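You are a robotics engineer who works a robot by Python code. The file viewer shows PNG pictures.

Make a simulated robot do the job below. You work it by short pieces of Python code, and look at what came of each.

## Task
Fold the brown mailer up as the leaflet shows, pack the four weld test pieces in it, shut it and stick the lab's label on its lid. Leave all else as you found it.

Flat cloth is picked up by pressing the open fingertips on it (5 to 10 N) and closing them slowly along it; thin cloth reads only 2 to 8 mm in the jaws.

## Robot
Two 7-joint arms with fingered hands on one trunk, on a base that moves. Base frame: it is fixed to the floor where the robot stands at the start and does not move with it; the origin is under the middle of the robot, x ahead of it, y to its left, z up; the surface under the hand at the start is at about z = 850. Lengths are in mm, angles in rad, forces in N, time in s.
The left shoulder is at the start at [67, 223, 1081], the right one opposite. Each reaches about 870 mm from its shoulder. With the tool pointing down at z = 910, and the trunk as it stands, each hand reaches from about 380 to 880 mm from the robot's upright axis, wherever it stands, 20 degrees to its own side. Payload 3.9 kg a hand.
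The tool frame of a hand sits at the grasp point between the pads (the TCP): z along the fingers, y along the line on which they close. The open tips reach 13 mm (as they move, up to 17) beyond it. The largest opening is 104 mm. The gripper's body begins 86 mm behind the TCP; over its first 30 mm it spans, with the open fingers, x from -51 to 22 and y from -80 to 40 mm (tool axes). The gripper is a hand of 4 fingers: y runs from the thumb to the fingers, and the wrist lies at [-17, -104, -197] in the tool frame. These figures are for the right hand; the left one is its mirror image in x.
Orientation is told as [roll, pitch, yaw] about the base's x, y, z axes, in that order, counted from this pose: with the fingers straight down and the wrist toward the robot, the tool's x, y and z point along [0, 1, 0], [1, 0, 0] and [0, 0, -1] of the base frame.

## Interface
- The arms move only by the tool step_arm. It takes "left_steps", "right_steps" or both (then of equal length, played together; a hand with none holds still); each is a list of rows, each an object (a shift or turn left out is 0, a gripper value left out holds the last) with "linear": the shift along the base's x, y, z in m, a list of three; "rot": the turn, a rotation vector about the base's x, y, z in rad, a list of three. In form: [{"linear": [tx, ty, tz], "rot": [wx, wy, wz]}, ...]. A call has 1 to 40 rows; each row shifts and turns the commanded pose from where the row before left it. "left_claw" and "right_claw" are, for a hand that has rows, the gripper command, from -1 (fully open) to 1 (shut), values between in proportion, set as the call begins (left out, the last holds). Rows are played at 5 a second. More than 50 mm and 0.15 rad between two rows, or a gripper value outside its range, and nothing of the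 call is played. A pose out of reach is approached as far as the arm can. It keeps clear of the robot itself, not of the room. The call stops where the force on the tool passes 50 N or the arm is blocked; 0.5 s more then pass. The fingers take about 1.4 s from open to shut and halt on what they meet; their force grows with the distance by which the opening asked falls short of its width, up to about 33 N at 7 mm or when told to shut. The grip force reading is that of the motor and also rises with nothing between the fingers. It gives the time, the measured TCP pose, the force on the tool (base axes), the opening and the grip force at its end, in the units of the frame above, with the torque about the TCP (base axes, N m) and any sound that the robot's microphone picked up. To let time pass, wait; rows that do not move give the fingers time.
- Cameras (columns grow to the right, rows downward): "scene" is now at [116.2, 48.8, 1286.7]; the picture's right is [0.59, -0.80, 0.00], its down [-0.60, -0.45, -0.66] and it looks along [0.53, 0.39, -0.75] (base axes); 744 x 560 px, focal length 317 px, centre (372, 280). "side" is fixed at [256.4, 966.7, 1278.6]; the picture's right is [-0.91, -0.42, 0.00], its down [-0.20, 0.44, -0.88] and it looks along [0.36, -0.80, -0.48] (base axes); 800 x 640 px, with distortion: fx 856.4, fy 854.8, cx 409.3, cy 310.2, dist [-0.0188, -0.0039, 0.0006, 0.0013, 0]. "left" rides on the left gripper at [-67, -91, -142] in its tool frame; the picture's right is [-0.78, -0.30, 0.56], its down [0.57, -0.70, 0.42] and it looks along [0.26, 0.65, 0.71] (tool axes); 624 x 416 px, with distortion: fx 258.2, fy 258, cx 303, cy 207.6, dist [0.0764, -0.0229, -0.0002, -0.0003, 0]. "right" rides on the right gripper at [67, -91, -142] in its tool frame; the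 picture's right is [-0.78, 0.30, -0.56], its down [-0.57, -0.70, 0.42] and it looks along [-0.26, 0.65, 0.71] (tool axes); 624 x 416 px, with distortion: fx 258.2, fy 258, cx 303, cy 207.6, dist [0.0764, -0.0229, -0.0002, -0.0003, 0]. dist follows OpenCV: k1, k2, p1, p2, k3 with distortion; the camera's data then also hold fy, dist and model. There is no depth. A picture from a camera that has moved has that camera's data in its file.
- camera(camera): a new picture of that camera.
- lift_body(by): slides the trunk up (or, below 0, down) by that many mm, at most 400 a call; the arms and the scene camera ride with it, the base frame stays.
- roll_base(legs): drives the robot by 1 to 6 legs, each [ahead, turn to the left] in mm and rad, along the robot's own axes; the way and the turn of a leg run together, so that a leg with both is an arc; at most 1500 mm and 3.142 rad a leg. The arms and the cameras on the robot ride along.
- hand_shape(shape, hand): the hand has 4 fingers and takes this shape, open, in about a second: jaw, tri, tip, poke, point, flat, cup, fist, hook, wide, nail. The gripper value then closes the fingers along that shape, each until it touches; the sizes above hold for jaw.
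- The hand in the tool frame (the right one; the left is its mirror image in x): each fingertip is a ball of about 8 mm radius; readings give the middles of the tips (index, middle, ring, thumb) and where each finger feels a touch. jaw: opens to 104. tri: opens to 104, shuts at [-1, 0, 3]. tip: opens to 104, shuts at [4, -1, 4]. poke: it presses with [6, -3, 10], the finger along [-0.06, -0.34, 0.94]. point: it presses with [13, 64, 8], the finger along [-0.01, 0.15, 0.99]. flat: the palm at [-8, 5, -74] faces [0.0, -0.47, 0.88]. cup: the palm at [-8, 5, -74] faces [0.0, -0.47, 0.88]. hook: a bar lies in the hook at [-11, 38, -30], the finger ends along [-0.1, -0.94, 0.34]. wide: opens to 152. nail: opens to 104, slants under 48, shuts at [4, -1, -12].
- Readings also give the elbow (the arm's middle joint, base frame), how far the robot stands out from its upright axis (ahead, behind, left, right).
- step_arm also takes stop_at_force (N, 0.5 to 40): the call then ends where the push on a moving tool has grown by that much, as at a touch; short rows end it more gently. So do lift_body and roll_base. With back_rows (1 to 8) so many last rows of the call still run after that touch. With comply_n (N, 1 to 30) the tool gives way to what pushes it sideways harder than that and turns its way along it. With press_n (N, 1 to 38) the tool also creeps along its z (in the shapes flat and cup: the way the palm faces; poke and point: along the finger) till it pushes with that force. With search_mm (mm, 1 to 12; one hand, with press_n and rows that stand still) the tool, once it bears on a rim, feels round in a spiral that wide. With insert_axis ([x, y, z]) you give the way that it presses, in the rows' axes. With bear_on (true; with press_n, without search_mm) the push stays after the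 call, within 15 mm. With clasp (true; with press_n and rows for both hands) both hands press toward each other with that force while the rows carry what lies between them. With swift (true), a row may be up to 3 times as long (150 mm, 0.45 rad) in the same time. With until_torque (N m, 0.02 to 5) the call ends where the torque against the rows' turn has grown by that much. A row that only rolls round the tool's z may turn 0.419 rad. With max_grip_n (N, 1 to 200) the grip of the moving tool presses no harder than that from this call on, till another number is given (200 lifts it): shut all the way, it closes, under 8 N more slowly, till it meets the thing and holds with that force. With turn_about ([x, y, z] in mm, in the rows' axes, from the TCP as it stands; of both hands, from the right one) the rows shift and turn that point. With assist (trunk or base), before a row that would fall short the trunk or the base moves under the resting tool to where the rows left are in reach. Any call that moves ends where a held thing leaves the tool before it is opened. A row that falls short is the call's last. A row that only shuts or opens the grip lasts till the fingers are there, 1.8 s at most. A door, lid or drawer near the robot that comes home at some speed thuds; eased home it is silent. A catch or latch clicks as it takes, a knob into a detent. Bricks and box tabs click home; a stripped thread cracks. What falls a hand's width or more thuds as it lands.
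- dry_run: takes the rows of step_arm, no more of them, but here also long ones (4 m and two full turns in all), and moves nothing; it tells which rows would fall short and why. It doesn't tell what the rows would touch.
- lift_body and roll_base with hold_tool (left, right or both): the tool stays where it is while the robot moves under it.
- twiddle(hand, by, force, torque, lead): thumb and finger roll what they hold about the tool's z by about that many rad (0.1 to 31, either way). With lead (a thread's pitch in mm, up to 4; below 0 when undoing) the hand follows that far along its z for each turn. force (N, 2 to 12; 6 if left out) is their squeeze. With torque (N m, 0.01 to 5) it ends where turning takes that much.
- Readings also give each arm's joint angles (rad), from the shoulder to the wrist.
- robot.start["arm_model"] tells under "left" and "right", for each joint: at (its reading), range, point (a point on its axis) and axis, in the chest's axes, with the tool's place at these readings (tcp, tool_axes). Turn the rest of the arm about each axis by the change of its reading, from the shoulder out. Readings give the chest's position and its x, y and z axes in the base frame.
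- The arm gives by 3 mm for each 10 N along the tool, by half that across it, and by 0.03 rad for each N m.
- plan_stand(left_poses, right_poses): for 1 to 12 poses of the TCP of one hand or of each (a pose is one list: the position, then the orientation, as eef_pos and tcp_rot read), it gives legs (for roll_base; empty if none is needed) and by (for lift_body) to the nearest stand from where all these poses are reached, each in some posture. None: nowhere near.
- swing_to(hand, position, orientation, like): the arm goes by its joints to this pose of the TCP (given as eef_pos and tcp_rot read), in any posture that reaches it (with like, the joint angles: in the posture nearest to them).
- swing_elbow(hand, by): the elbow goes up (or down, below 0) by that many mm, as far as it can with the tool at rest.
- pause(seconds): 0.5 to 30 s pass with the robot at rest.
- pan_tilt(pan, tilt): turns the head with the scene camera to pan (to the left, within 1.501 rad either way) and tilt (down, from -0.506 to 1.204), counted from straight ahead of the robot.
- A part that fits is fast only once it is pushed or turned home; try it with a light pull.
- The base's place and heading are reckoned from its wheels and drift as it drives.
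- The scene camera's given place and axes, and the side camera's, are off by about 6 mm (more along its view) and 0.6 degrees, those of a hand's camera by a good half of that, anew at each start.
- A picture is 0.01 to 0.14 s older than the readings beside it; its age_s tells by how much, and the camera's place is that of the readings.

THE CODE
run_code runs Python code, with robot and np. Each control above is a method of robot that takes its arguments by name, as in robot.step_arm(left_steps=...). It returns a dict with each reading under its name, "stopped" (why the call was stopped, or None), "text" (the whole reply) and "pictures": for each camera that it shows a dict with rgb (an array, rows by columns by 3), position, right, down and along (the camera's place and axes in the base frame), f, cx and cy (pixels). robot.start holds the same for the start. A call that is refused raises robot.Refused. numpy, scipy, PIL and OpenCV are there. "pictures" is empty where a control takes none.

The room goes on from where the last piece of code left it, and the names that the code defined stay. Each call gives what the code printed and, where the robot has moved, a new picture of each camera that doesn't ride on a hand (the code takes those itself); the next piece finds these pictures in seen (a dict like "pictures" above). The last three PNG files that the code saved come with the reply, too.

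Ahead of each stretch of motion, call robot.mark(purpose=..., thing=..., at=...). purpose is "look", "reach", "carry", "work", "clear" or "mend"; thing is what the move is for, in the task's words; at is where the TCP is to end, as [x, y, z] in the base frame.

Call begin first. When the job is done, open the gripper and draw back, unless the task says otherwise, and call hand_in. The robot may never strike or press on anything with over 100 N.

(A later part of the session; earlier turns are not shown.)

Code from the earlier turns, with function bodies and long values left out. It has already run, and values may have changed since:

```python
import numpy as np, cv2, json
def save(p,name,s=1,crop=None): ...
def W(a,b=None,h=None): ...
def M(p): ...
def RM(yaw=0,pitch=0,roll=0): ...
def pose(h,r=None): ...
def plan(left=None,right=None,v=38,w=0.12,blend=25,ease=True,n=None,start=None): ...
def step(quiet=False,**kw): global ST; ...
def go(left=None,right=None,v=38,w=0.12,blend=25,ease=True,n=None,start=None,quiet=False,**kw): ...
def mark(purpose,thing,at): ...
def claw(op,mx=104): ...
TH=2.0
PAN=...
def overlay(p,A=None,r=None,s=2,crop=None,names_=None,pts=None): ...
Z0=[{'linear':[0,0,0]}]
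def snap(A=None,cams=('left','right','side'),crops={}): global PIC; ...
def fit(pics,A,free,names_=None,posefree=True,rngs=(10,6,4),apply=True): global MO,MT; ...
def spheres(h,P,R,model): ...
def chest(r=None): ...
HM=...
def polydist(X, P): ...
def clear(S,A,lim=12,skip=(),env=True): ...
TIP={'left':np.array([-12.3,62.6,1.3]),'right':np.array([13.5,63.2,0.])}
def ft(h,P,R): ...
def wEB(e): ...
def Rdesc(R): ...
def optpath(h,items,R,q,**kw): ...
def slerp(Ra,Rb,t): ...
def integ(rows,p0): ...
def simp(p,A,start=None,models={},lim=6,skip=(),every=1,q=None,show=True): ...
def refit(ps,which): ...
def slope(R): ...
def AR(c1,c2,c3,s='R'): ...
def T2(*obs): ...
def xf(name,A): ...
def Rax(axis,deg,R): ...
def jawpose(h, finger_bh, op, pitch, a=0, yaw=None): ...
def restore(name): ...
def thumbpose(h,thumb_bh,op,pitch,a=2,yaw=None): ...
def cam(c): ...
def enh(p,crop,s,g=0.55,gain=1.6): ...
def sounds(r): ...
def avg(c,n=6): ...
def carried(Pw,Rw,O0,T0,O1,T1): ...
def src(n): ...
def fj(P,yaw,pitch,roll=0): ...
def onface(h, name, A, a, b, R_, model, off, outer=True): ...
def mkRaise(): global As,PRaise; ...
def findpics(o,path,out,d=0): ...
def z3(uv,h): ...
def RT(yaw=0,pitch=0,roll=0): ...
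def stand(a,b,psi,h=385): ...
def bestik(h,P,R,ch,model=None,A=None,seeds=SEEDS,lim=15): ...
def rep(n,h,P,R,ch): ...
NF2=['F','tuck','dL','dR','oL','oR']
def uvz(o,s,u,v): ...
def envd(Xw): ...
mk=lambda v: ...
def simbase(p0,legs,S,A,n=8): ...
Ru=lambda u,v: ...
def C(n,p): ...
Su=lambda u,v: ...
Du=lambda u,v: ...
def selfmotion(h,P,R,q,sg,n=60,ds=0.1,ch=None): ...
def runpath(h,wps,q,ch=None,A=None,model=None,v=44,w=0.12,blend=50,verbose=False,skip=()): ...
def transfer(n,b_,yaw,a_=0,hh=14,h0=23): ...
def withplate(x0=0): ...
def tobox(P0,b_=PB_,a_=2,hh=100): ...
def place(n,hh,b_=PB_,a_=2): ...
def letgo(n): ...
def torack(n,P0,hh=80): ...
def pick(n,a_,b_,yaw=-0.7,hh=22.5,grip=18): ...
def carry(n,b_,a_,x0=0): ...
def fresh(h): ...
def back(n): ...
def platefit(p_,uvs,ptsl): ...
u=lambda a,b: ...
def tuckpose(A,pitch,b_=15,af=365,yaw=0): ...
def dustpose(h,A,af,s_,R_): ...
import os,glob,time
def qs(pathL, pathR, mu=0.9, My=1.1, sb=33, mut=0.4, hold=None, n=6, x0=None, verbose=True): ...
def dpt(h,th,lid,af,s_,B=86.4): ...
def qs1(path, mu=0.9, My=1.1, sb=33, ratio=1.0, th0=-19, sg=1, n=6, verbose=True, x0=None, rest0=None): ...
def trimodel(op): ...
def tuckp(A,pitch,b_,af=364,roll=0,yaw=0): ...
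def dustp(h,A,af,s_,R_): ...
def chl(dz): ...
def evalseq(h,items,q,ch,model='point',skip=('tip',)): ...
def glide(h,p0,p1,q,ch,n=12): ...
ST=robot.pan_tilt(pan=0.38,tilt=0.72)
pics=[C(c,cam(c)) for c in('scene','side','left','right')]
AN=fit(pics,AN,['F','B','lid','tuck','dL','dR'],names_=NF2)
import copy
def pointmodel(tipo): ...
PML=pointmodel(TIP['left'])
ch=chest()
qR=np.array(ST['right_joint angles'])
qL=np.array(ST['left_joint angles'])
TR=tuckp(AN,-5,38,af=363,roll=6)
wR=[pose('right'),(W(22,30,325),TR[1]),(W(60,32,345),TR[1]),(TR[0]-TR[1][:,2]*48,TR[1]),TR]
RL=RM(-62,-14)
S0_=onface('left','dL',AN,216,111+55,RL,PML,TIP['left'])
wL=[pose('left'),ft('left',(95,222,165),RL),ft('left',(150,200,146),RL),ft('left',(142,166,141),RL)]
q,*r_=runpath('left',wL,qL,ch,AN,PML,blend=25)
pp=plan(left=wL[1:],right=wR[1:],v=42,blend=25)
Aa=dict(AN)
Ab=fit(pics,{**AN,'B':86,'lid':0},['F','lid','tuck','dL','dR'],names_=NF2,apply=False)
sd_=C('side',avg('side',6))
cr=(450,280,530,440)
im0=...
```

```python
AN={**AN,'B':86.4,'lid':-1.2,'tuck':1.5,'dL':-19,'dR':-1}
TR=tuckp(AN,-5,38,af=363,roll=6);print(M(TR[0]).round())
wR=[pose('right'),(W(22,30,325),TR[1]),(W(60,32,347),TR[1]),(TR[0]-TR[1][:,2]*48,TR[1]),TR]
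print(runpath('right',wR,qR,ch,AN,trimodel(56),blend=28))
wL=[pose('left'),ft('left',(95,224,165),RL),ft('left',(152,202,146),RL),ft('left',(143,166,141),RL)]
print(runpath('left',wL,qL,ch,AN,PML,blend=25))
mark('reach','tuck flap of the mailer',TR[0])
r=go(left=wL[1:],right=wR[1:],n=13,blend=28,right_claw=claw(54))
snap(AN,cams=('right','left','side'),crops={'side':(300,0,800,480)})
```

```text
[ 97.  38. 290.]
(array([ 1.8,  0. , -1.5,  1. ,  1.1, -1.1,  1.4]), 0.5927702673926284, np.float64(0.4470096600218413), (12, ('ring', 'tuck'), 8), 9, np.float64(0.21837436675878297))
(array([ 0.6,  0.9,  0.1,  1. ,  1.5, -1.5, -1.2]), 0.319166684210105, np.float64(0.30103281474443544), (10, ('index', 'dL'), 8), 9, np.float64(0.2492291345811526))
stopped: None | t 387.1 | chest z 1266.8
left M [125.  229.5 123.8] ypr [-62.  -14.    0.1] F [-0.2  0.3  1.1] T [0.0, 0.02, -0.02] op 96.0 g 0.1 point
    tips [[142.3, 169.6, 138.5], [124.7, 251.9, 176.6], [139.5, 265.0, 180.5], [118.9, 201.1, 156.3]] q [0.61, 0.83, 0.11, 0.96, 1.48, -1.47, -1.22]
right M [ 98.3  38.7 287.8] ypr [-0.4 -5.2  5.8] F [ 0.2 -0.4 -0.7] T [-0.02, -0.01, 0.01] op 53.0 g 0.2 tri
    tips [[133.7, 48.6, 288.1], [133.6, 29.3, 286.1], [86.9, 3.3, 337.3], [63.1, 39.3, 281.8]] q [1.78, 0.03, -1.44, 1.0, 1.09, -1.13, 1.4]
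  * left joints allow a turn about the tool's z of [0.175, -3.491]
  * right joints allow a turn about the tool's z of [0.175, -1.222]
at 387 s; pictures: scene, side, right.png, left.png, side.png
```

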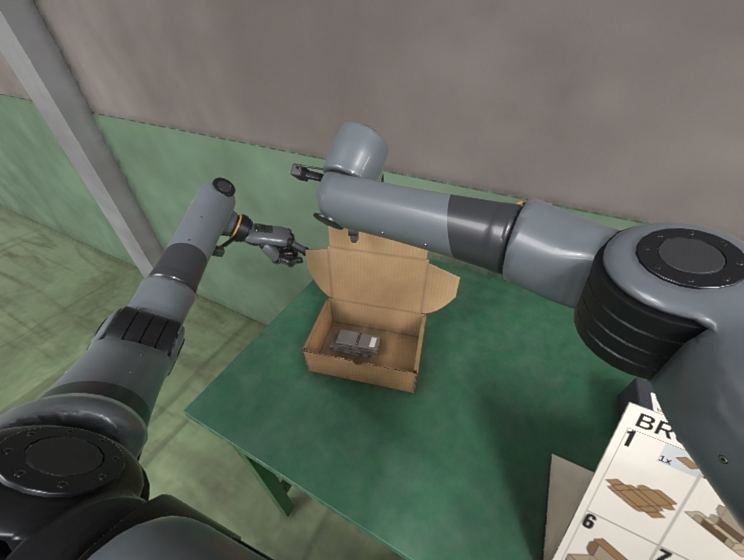

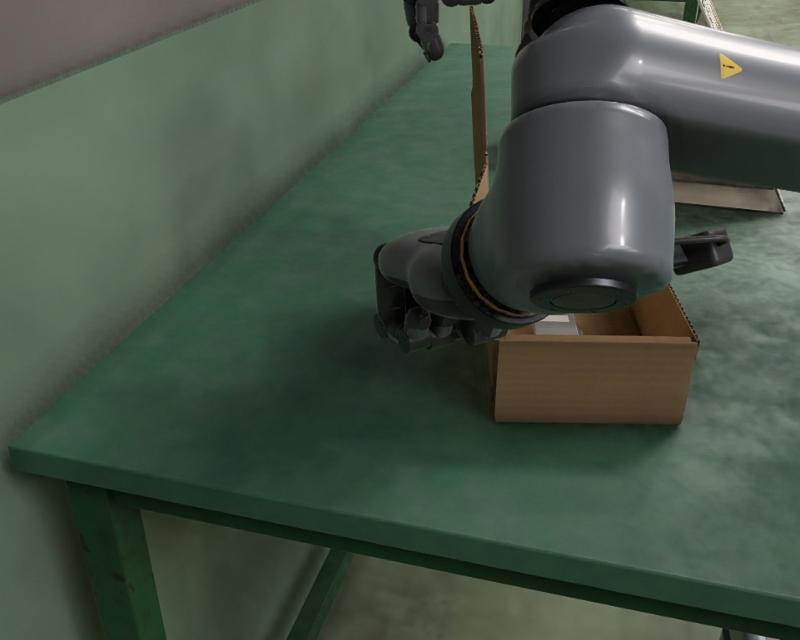

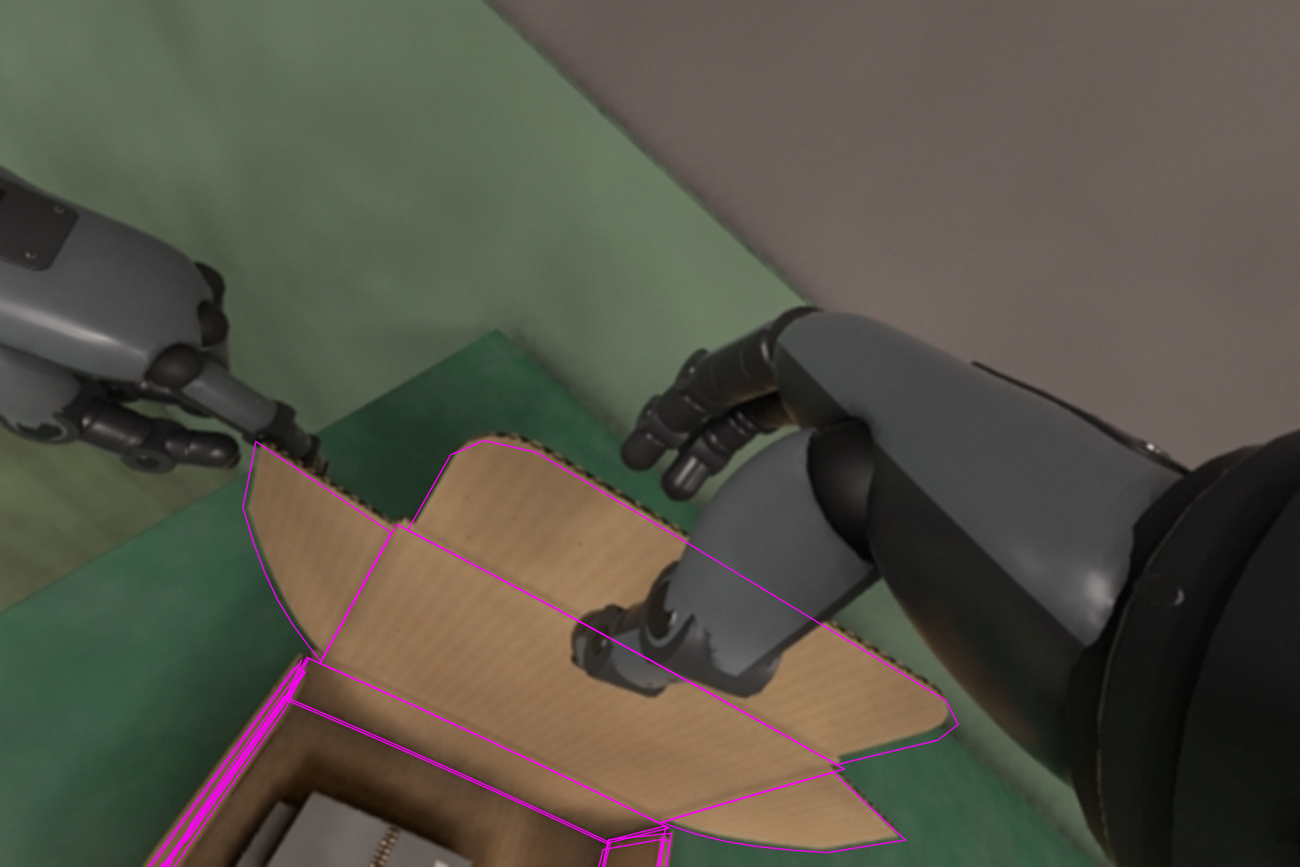

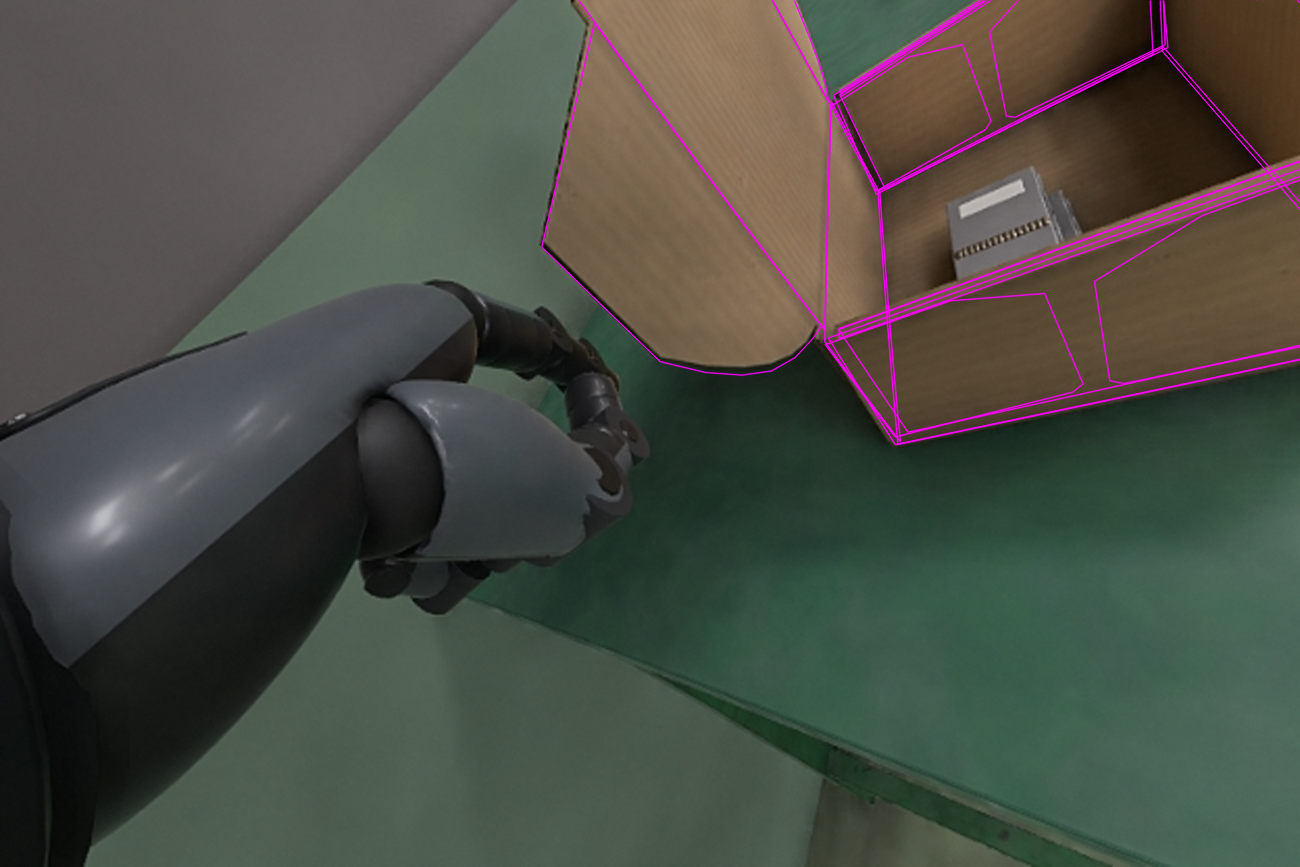

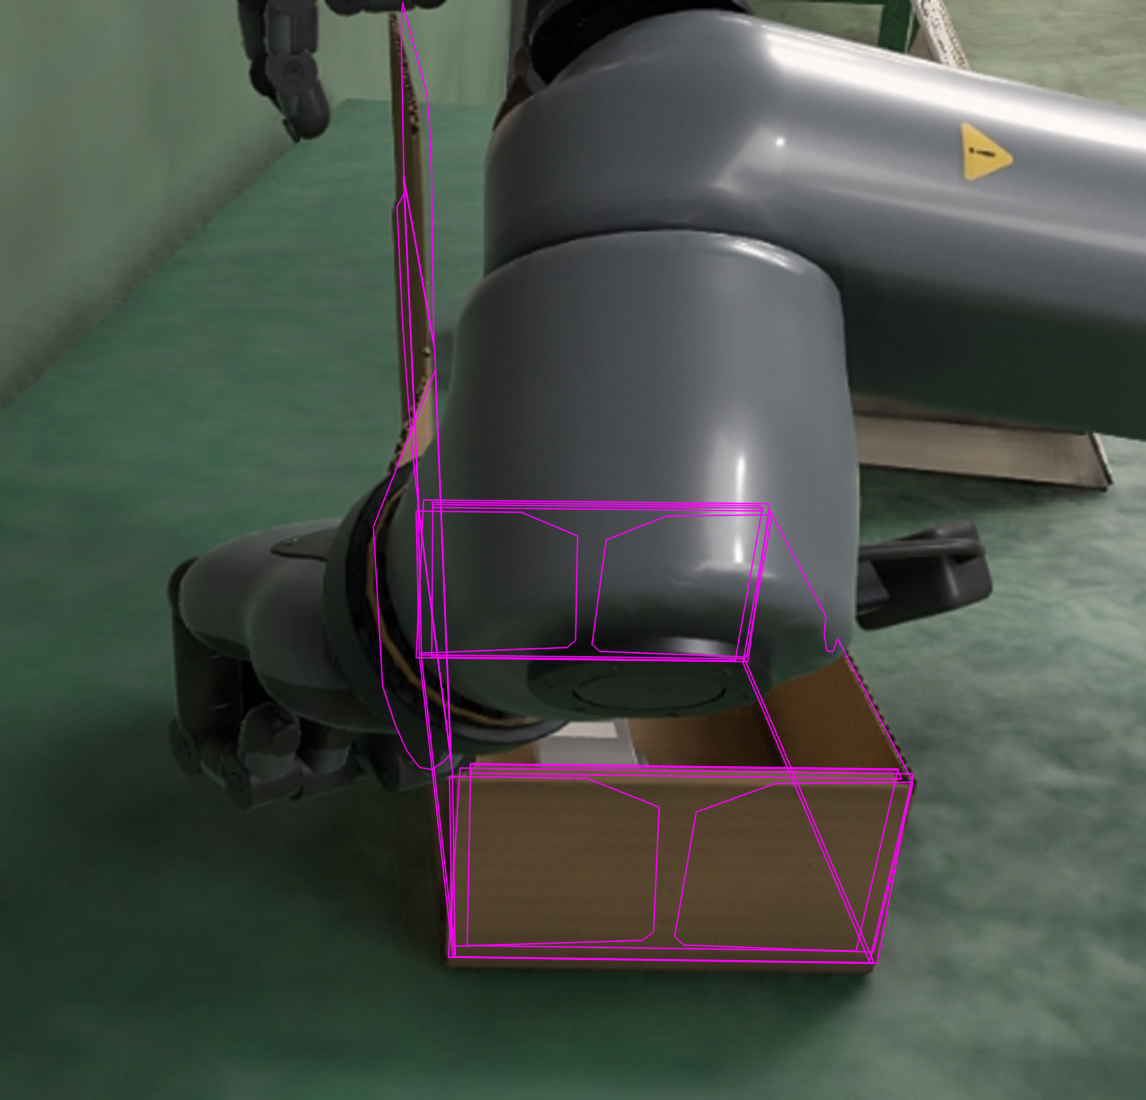

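```python
mark('work','tuck flap of the mailer',pose('right')[0])
r=step(right_steps=Z0*1,right_claw=1,max_grip_n=24)
print([ (k,v) for k,v in r.items() if 'touch' in k])
pics=[C(c,cam(c)) for c in('scene','side','left','right')]
AN=fit(pics,AN,['lid','tuck','dL'],names_=NF2)
def flapangle(h,P,R_,A,model,th0=-30):
    n='dL' if h=='left' else 'dR';S=spheres(h,P,R_,model);X=np.vstack([S[k] for k in('tip','index','thumb','middle','ring')]);lab=np.concatenate([[k]*len(S[k]) for k in('tip','index','thumb','middle','ring')]);Xm=M(X[:,:3])
    for th in np.arange(175,th0,-1.):
        Rp,t_=xf(n,{**A,n:th});L_=(Xm-t_)@Rp;d=np.hypot(polydist(L_[:,:2],PAN[n][3]),L_[:,2]-TH/2)-TH/2-X[:,3]
        if d.min()<0: j=d.argmin();return th,lab[j],L_[j,:2].round().tolist()
    return None
SL_=[(-8,222,53),(15,223,54),(40,223,53),(65,223,52),(90,223,52),(110,223,52),(130,223,53)]
wL=[pose('left')]
for i,(th,af,s_) in enumerate(SL_):
    R_=RM(-62+8*i/6,-14-8*i/6);wL.append(dustp('left',{**AN,'dL':th},af,s_,R_))
    print(th,M(wL[-1][0]+R_@TIP['left']).round(),flapangle('left',*wL[-1],AN,PML),clear(spheres('left',*wL[-1],PML),AN,25,skip=[(k,'dL') for k in PML]))
print(robot.dry_run(**plan(left=wL[1:],v=16,blend=10))['text'][:200])
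save(overlay(pics[3],AN,None,s=2),'right.png')
```

```text
stopped: None | t 389.6 | chest z 1266.7
left M [124.8 229.7 123.7] ypr [-62.  -14.    0.1] F [-0.1 -0.5  0.3] T [0.02, 0.03, -0.01] op 96.0 g 0.1 point
    tips [[142.1, 169.8, 138.4], [124.6, 252.1, 176.5], [139.3, 265.2, 180.3], [118.7, 201.3, 156.3]] q [0.61, 0.83, 0.11, 0.96, 1.48, -1.48, -1.22]
right M [ 98.8  38.8 288. ] ypr [-0.4 -5.2  5.8] F [-0.9  0.6  0.7] T [0.02, -0.03, 0.05] op 0.3 g 24.4 tri
    tips [[103.6, 45.2, 286.9], [104.0, 27.6, 283.1], [87.0, 3.2, 339.2], [89.8, 39.9, 283.5]] q [1.78, 0.02, -1.44, 1.0, 1.09, -1.12, 1.39]
  * left_mean force [-0.02, 0.1, 0.01]
  * right_mean force [0.05, -0.01, 0.04]
  * right_touch [[6.6, -0.8, 2.0], [-10.8, -0.8, 3.3], None, [0.4, -3.8, 3.3]]
  * right joints allow a turn about the tool's z of [0.175, -1.222]
[('right_touch', [[6.6, -0.8, 2.0], [-10.8, -0.8, 3.3], None, [0.4, -3.8, 3.3]])]
shift [ 0.1 -0.9] turn -0.30 {'lid': np.float64(-0.5), 'tuck': np.float64(0.5), 'dL': np.float64(-18.7)} [(106, 0.49), (40, 0.51), (35, 1.09), (62, 0.34)]
-8 [102. 162. 145.] (np.float64(7.0), np.str_('index'), [262.0, 186.0]) []
15 [ 81. 165. 148.] (np.float64(21.0), np.str_('index'), [253.0, 184.0]) []
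40 [ 59. 157. 149.] (np.float64(40.0), np.str_('index'), [237.0, 173.0]) []
65 [ 43. 141. 150.] (np.float64(65.0), np.str_('tip'), [223.0, 163.0]) []
90 [ 34. 120. 151.] (np.float64(90.0), np.str_('tip'), [223.0, 163.0]) []
110 [ 35. 101. 151.] (np.float64(109.0), np.str_('tip'), [223.0, 163.0]) []
130 [ 40.  84. 151.] (np.float64(129.0), np.str_('tip'), [223.0, 164.0]) []
every row is in reach
left fingertips at the last pose, as now bent (base frame): [[404.0, 369.0, 999.0], [341.0, 432.0, 1025.0], [346.0, 451.0, 1028.0], [366.0, 384.0, 1011.0]]
at 390 s; pictures: scene, side, right.png
```

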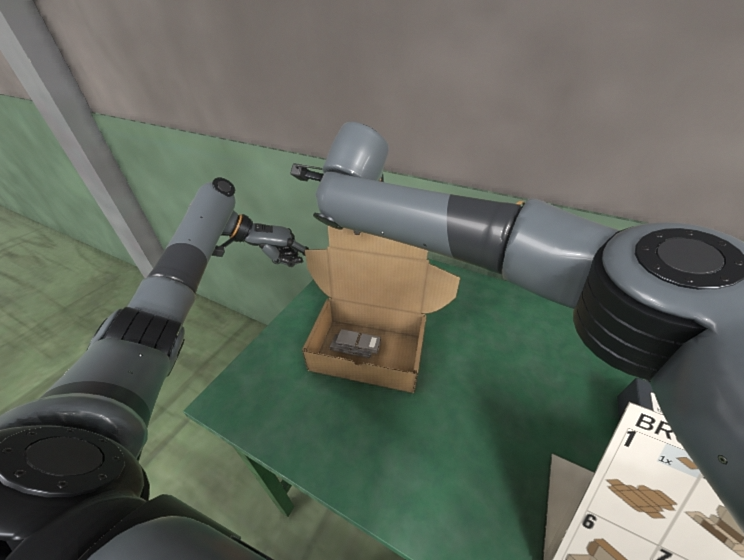

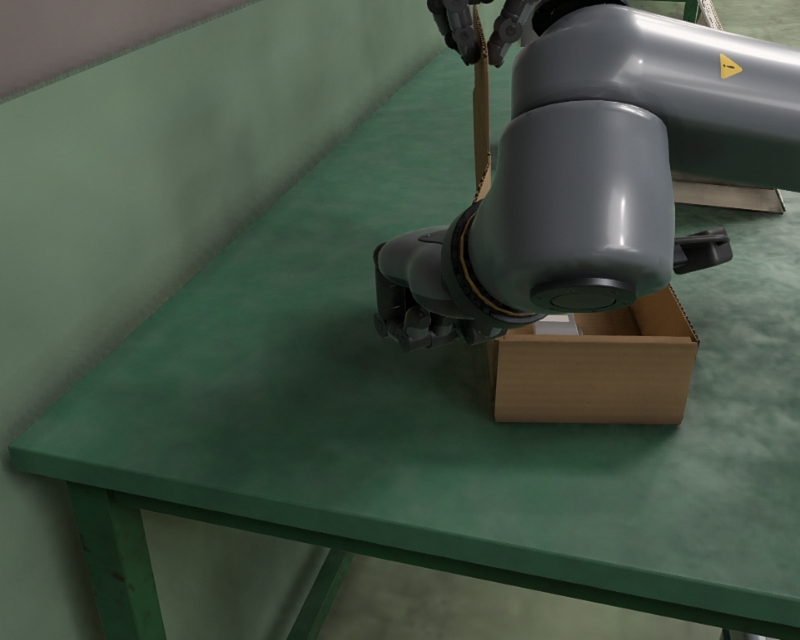

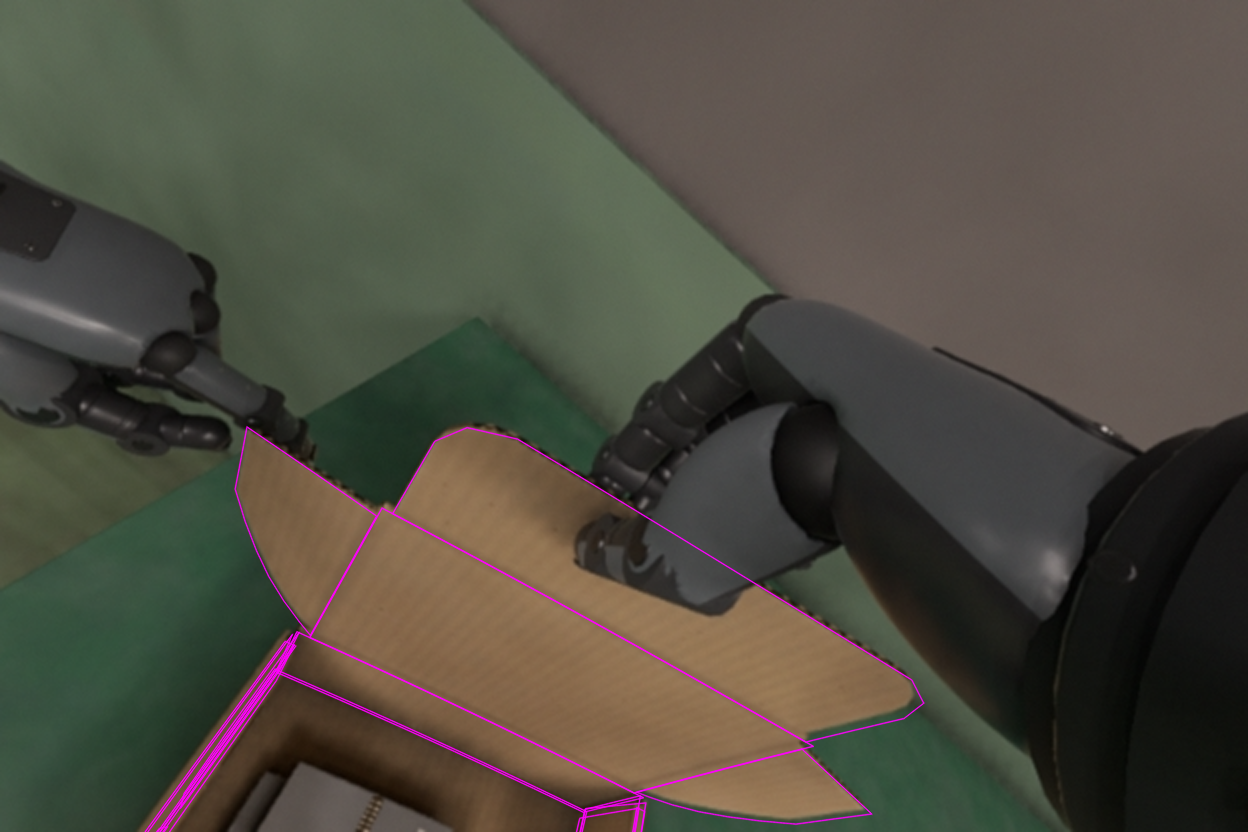

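```python
mark('work','left dust flap of the mailer',wL[-1][0])
r=go(left=wL[1:5],v=17,blend=10)
pics=[C(c,cam(c)) for c in('scene','side','left','right')]
fa=flapangle('left',*pose('left'),AN,PML);print(fa)
AN=fit(pics,{**AN,'dL':fa[0]},['lid','tuck','dL'],names_=NF2)
save(overlay(pics[3],AN,None,s=2),'right.png');save(overlay(pics[2],AN,None,s=2),'left.png')
```

```text
stopped: None | t 391.6 | chest z 1266.8
left M [ 19.4 201.8 129.7] ypr [-58.  -17.9   0.2] F [ 1.   1.  -0.2] T [-0.04, 0.01, 0.13] op 96.0 g 0.1 point
    tips [[40.2, 144.2, 148.5], [15.7, 227.1, 181.0], [29.3, 241.4, 184.6], [14.1, 174.9, 163.7]] q [0.07, 0.77, 0.35, 1.67, 1.54, -1.39, -0.95]
right M [ 98.6  40.3 287.7] ypr [ 0.2 -5.2  5.9] F [-0.4 -0.8  0.2] T [0.01, -0.01, 0.09] op 0.2 g 24.3 tri
    tips [[103.3, 46.8, 286.6], [103.9, 29.2, 282.8], [88.3, 3.9, 347.9], [90.1, 40.5, 284.7]] q [1.78, 0.03, -1.44, 1.0, 1.09, -1.12, 1.39]
  * left_touch [[-18.7, 68.7, 6.3], None, None, None]
  * right_touch [[6.4, -0.1, 1.7], [-10.9, -1.1, 3.2], None, [-1.0, -4.0, 2.7]]
  * left joints allow a turn about the tool's z of [2.443, -4.712]
(np.float64(65.0), np.str_('tip'), [224.0, 165.0])
shift [0.4 2.4] turn 0.25 {'lid': np.float64(-1.0), 'tuck': np.float64(0.8), 'dL': np.float64(64.7)} [(111, 0.51), (31, 0.69), (78, 0.52), (64, 0.42)]
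at 392 s; pictures: scene, side, right.png, left.png
```

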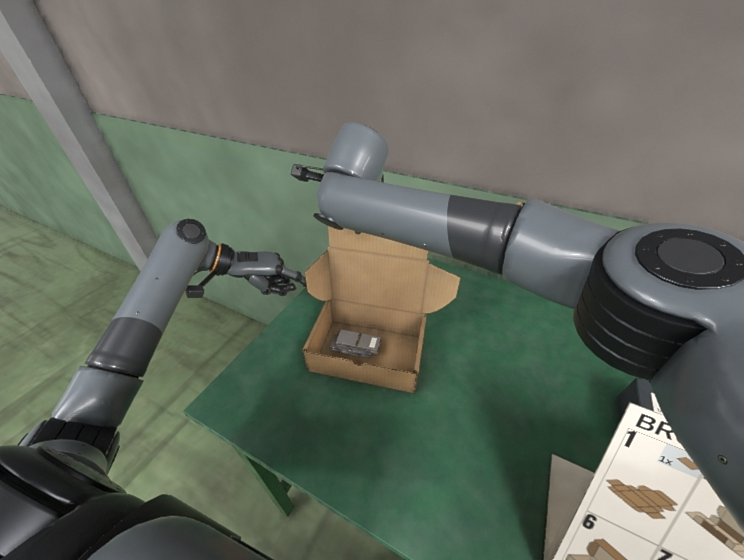

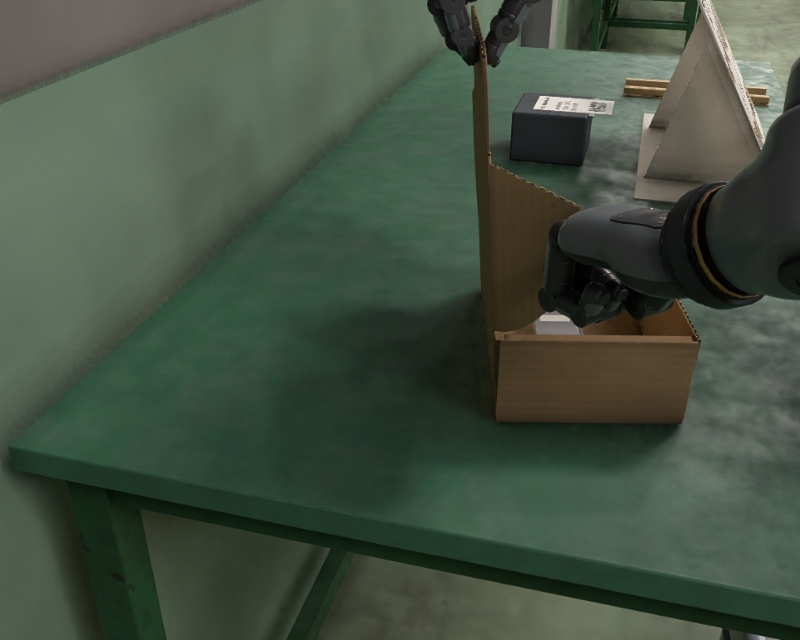

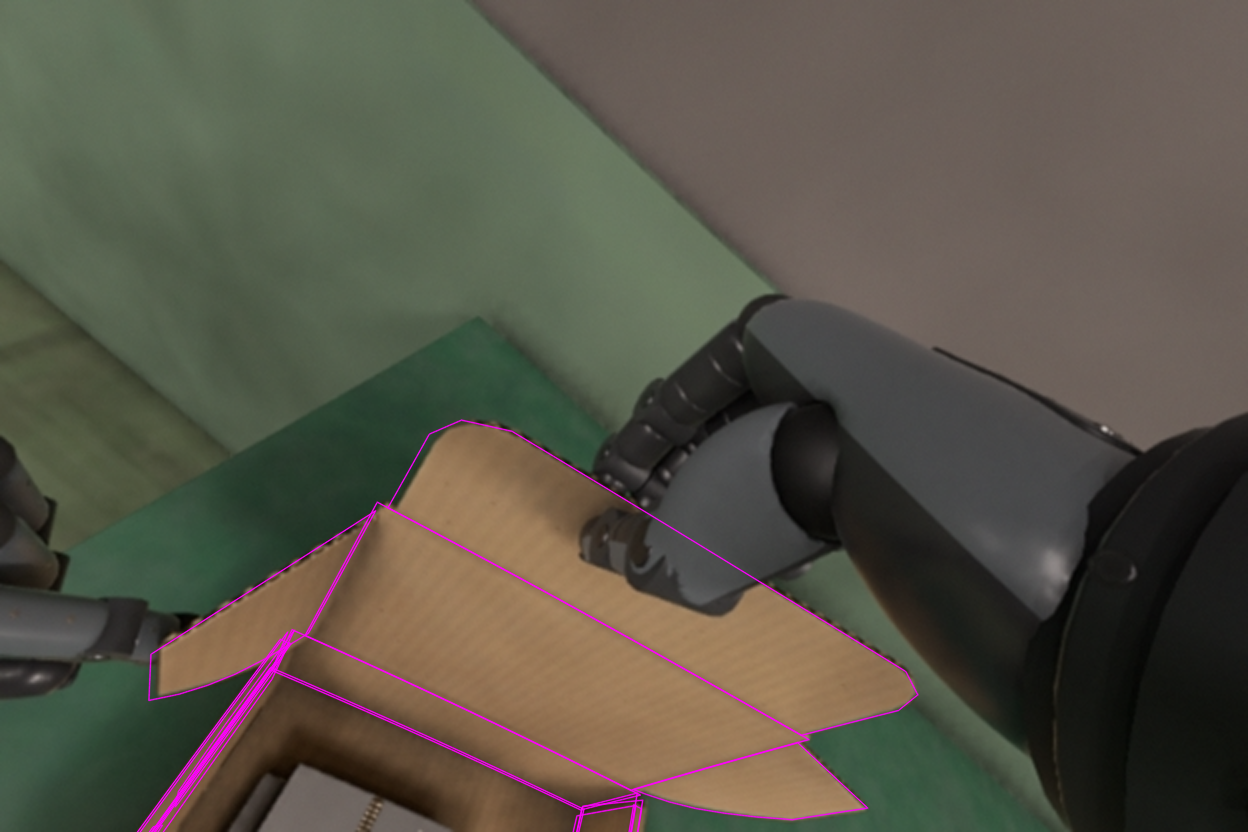

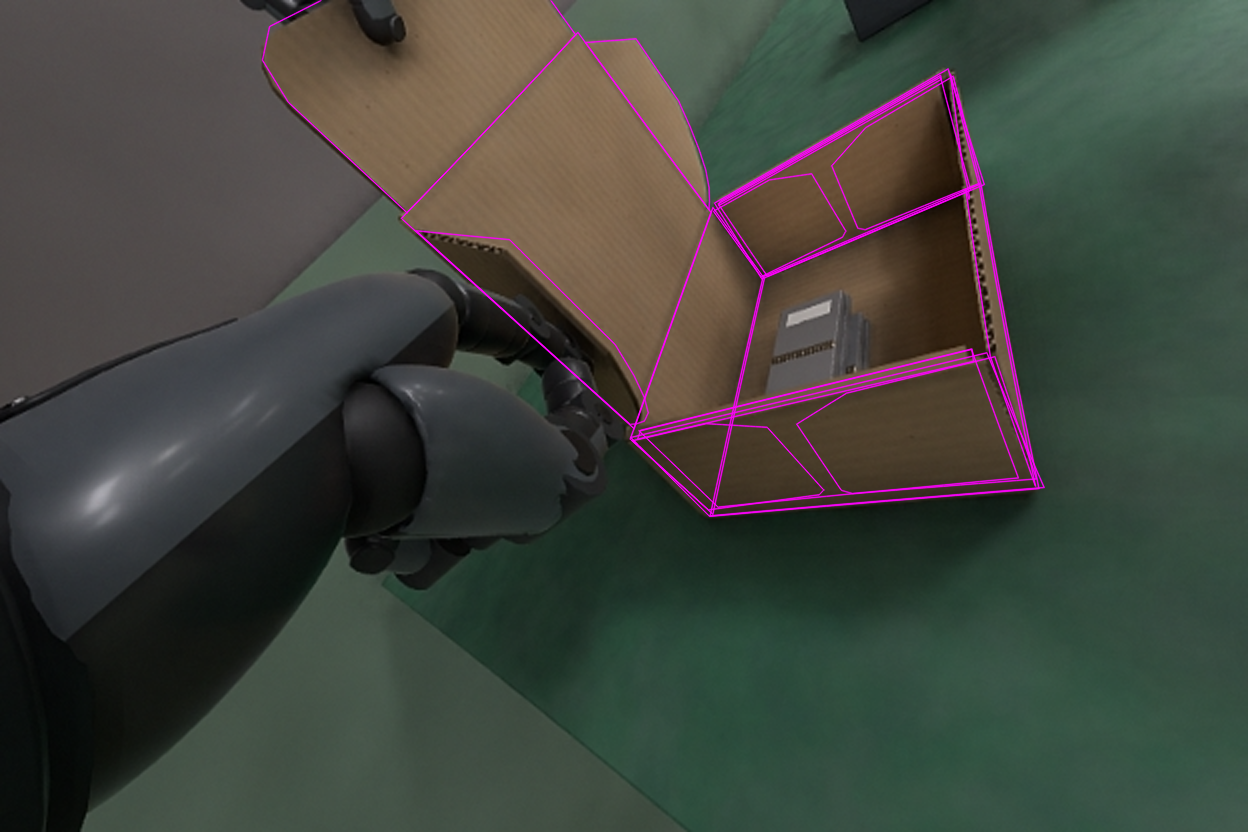

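```python
def LP(th,af=223,s_=52):
    f=np.clip((th+8)/138,0,1);R_=RM(-62+8*f,-14-8*f);return dustp('left',{**AN,'dL':th},af,s_,R_)
mark('work','left dust flap of the mailer',LP(127)[0])
r=go(left=[LP(88),LP(108),LP(127,s_=53)],v=17,blend=10)
pics=[C(c,cam(c)) for c in('scene','side','left','right')]
fa=flapangle('left',*pose('left'),AN,PML);print(fa)
A_=fit(pics,{**AN,'dL':fa[0]},['lid','tuck','dL'],names_=NF2)
save(overlay(pics[3],A_,None,s=2),'a.png')
mark('clear','left dust flap of the mailer',LP(80)[0])
r=go(left=[LP(104),LP(80)],v=20,blend=10)
pics=[C(c,cam(c)) for c in('scene','side','left','right')]
for th in(90,100):
    A2=fit(pics,{**A_,'dL':th},['lid','tuck','dL'],names_=NF2,apply=False)
save(overlay(pics[3],A2,None,s=2),'right.png');save(overlay(pics[2],A2,None,s=2),'left.png')
```

```text
stopped: None | t 393.2 | chest z 1265.9
left M [ 16.5 142.8 124.2] ypr [-54.2 -21.9  -0.5] F [-0.3  1.8 -0.2] T [0.0, 0.02, -0.01] op 0.0 g 0.1 point
    tips [[40.7, 89.2, 146.7], [9.6, 171.0, 173.7], [22.2, 186.4, 176.6], [11.8, 117.8, 159.7]] q [-0.01, 0.68, 0.3, 1.84, 1.47, -1.24, -0.82]
right M [ 97.4  38.8 287.9] ypr [-0.2 -5.2  5.9] F [-0.7 -1.6  0. ] T [-0.03, 0.03, 0.03] op 0.2 g 24.2 tri
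    tips [[102.2, 45.3, 286.8], [102.6, 27.7, 283.0], [86.9, 2.5, 348.1], [89.0, 39.1, 284.9]] q [1.79, 0.03, -1.45, 1.0, 1.09, -1.12, 1.39]
  * left_touch [[-9.2, 69.3, 6.3], None, None, None]
  * right_touch [[7.0, -0.1, 2.1], [-10.8, -0.3, 3.7], None, [0.7, -3.9, 3.1]]
  * left joints allow a turn about the tool's z of [2.618, -2.793]
(np.float64(129.0), np.str_('tip'), [222.0, 162.0])
shift [-0.  -0.7] turn 0.05 {'lid': np.float64(-1.1), 'tuck': np.float64(0.8), 'dL': np.float64(127.5)} [(95, 0.58), (33, 1.33), (93, 0.74), (58, 0.47)]
stopped: None | t 394.4 | chest z 1265.9
left M [ 13.7 188.  130.7] ypr [-56.9 -18.9   0.3] F [-0.3  0.6 -0.2] T [0.01, -0.04, 0.04] op 0.0 g 0.1 point
    tips [[35.9, 131.1, 151.2], [8.9, 213.8, 181.7], [22.2, 228.5, 185.1], [8.4, 161.5, 165.0]] q [0.02, 0.76, 0.35, 1.74, 1.54, -1.34, -0.91]
right M [ 97.4  39.3 287.9] ypr [-0.1 -5.2  5.9] F [ 0.1 -0.7 -0.3] T [-0.01, 0.0, 0.07] op 0.2 g 24.3 tri
    tips [[102.1, 45.8, 286.8], [102.6, 28.2, 283.0], [87.0, 2.9, 348.1], [88.9, 39.5, 284.9]] q [1.79, 0.03, -1.45, 1.0, 1.09, -1.12, 1.39]
  * right_touch [[7.6, 0.7, 1.9], [-11.6, -0.8, 2.6], None, [0.5, -3.2, 3.0]]
  * left joints allow a turn about the tool's z of [2.443, -4.189]
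shift [-0.8 -0.5] turn -0.15 {'lid': np.float64(-1.2), 'tuck': np.float64(1.8), 'dL': np.float64(82.0)} [(112, 0.57), (29, 0.41), (85, 0.64), (56, 0.43)]
shift [-0.8 -0.6] turn -0.11 {'lid': np.float64(-1.1), 'tuck': np.float64(1.4), 'dL': np.float64(82.0)} [(112, 0.57), (30, 0.56), (85, 0.71), (53, 0.42)]
at 394 s; pictures: scene, side, a.png, right.png, left.png
```

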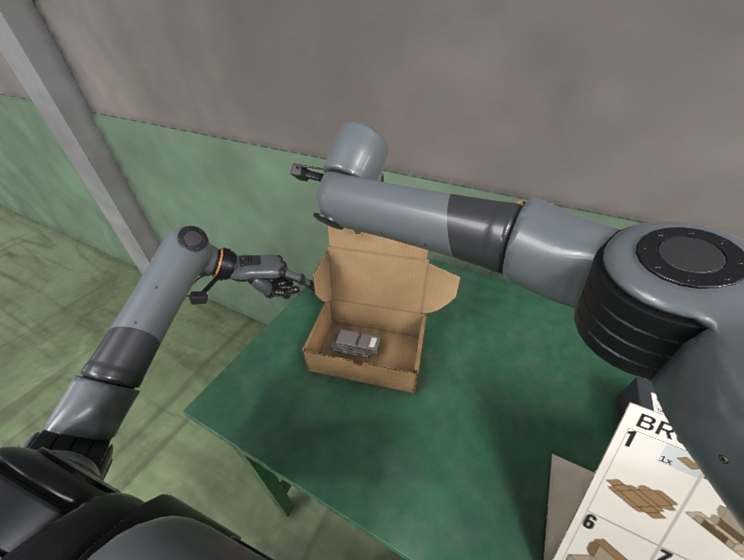

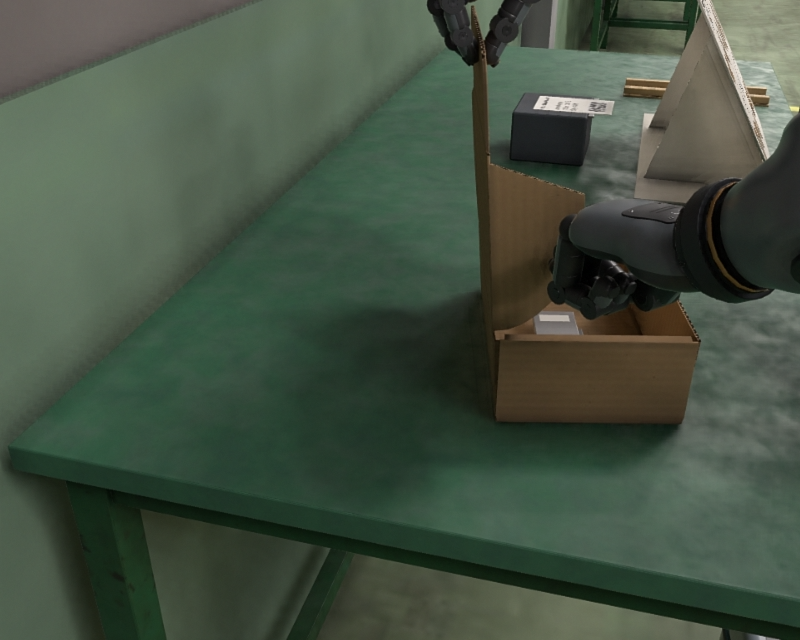

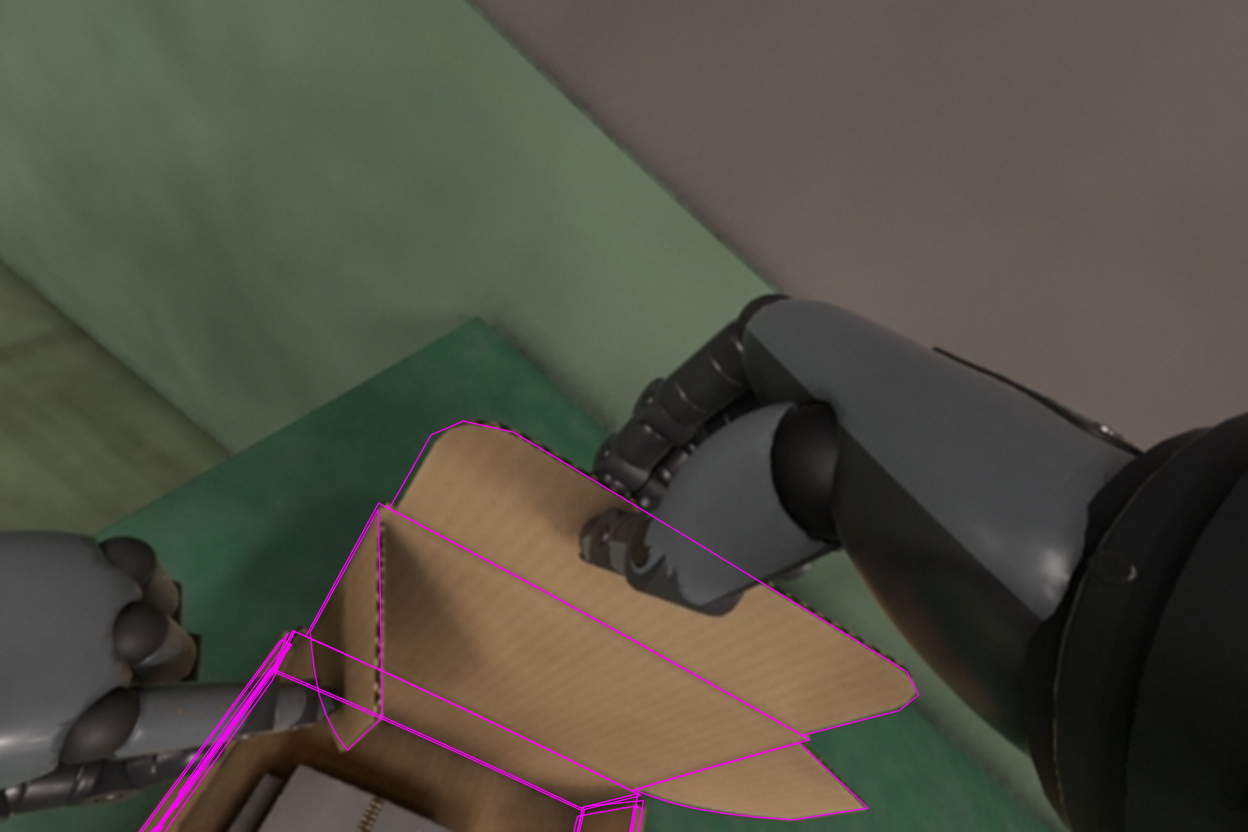

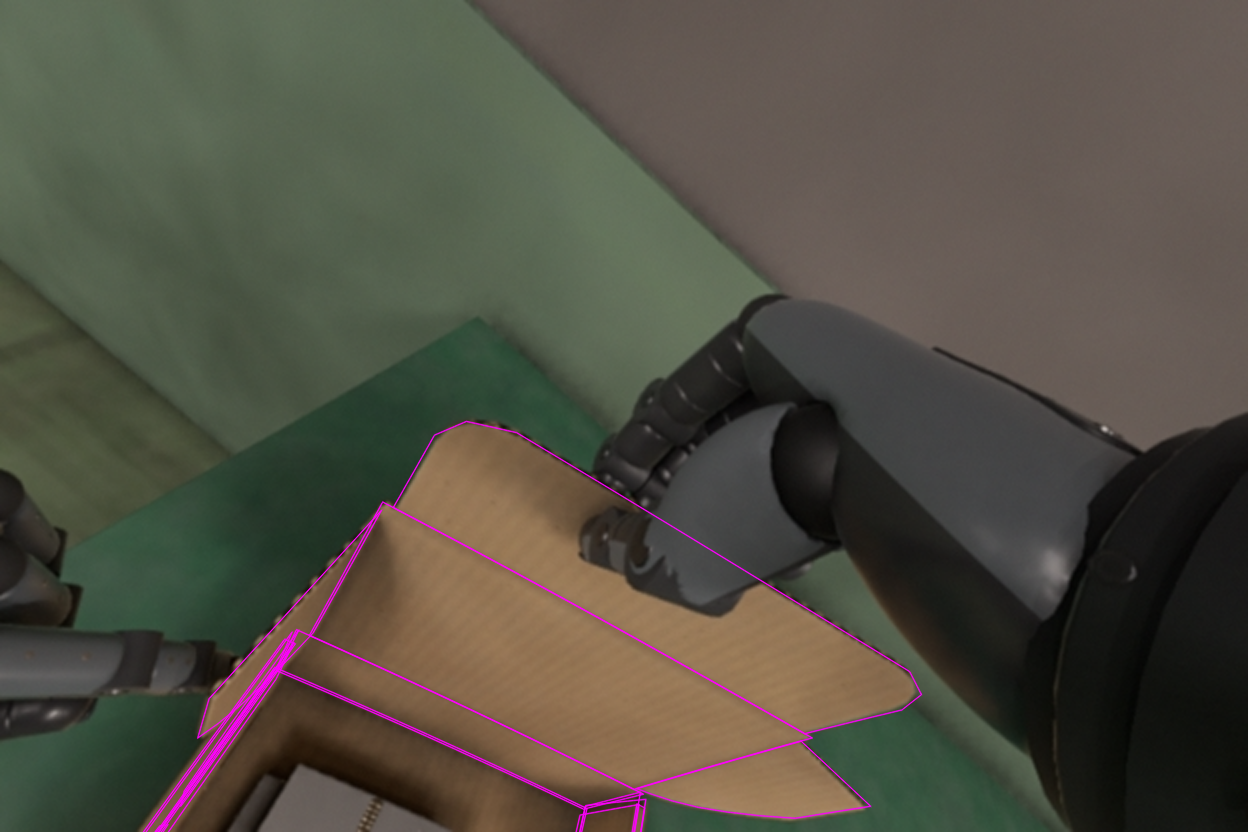

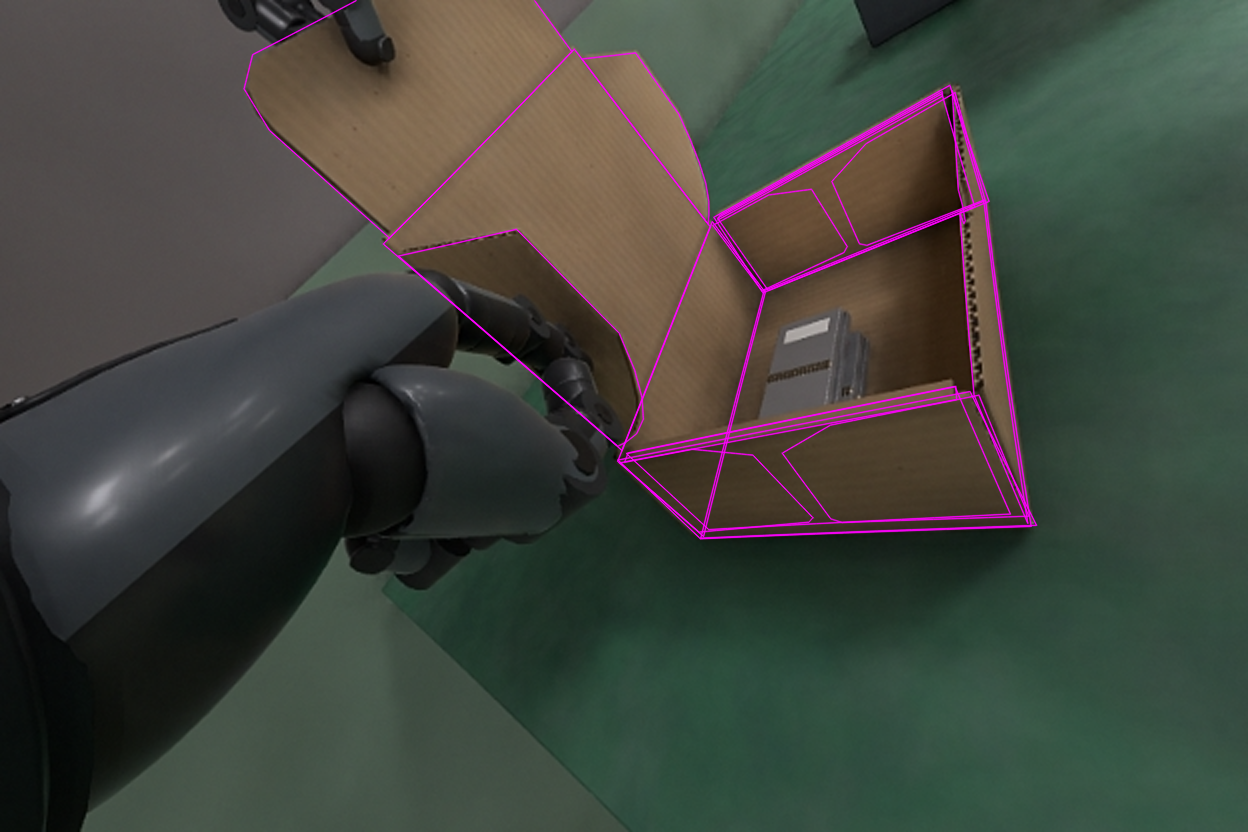

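```python
p1_=cam('left');time.sleep(2.5);p2_=cam('left')
pics=[C(c,cam(c)) for c in('scene','side','left','right')]
AN=fit(pics,{**A2,'dL':82},['lid','tuck','dL'],names_=NF2)
d_=abs(p1_['rgb'].astype(int)-p2_['rgb']).sum(2);save(np.hstack([np.clip(d_*3,0,255).astype('u1')[...,None].repeat(3,2),p2_['rgb']]),'a.png',s=1.2)
print(flapangle('left',*pose('left'),AN,PML))
for th in(135,148,158):
    P_=LP(th,s_=53);print(th,M(P_[0]+P_[1]@TIP['left']).round(),flapangle('left',*P_,AN,PML),clear(spheres('left',*P_,PML),{**AN,'dL':th},30))
```

```text
shift [-0.9 -0.5] turn -0.17 {'lid': np.float64(-1.3), 'tuck': np.float64(2.0), 'dL': np.float64(82.0)} [(111, 0.56), (31, 0.41), (86, 0.65), (55, 0.41)]
(np.float64(79.0), np.str_('tip'), [225.0, 164.0])
135 [ 44.  80. 151.] (np.float64(135.0), np.str_('tip'), [223.0, 164.0]) [('tip', 'dL', 0), ('index', 'dL', 5)]
148 [ 52.  71. 150.] (np.float64(147.0), np.str_('tip'), [223.0, 164.0]) [('tip', 'dL', 0), ('index', 'dL', 5), ('ring', 'lid', 27), ('tip', 'lid', 27), ('ring', 'dL', 27), ('index', 'lid', 30)]
158 [ 59.  65. 149.] (np.float64(157.0), np.str_('tip'), [223.0, 164.0]) [('tip', 'dL', 0), ('index', 'dL', 4), ('ring', 'lid', 18), ('ring', 'dL', 18), ('tip', 'lid', 19), ('index', 'lid', 22), ('middle', 'dL', 23), ('middle', 'lid', 24)]
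at 394 s; pictures: a.png
```

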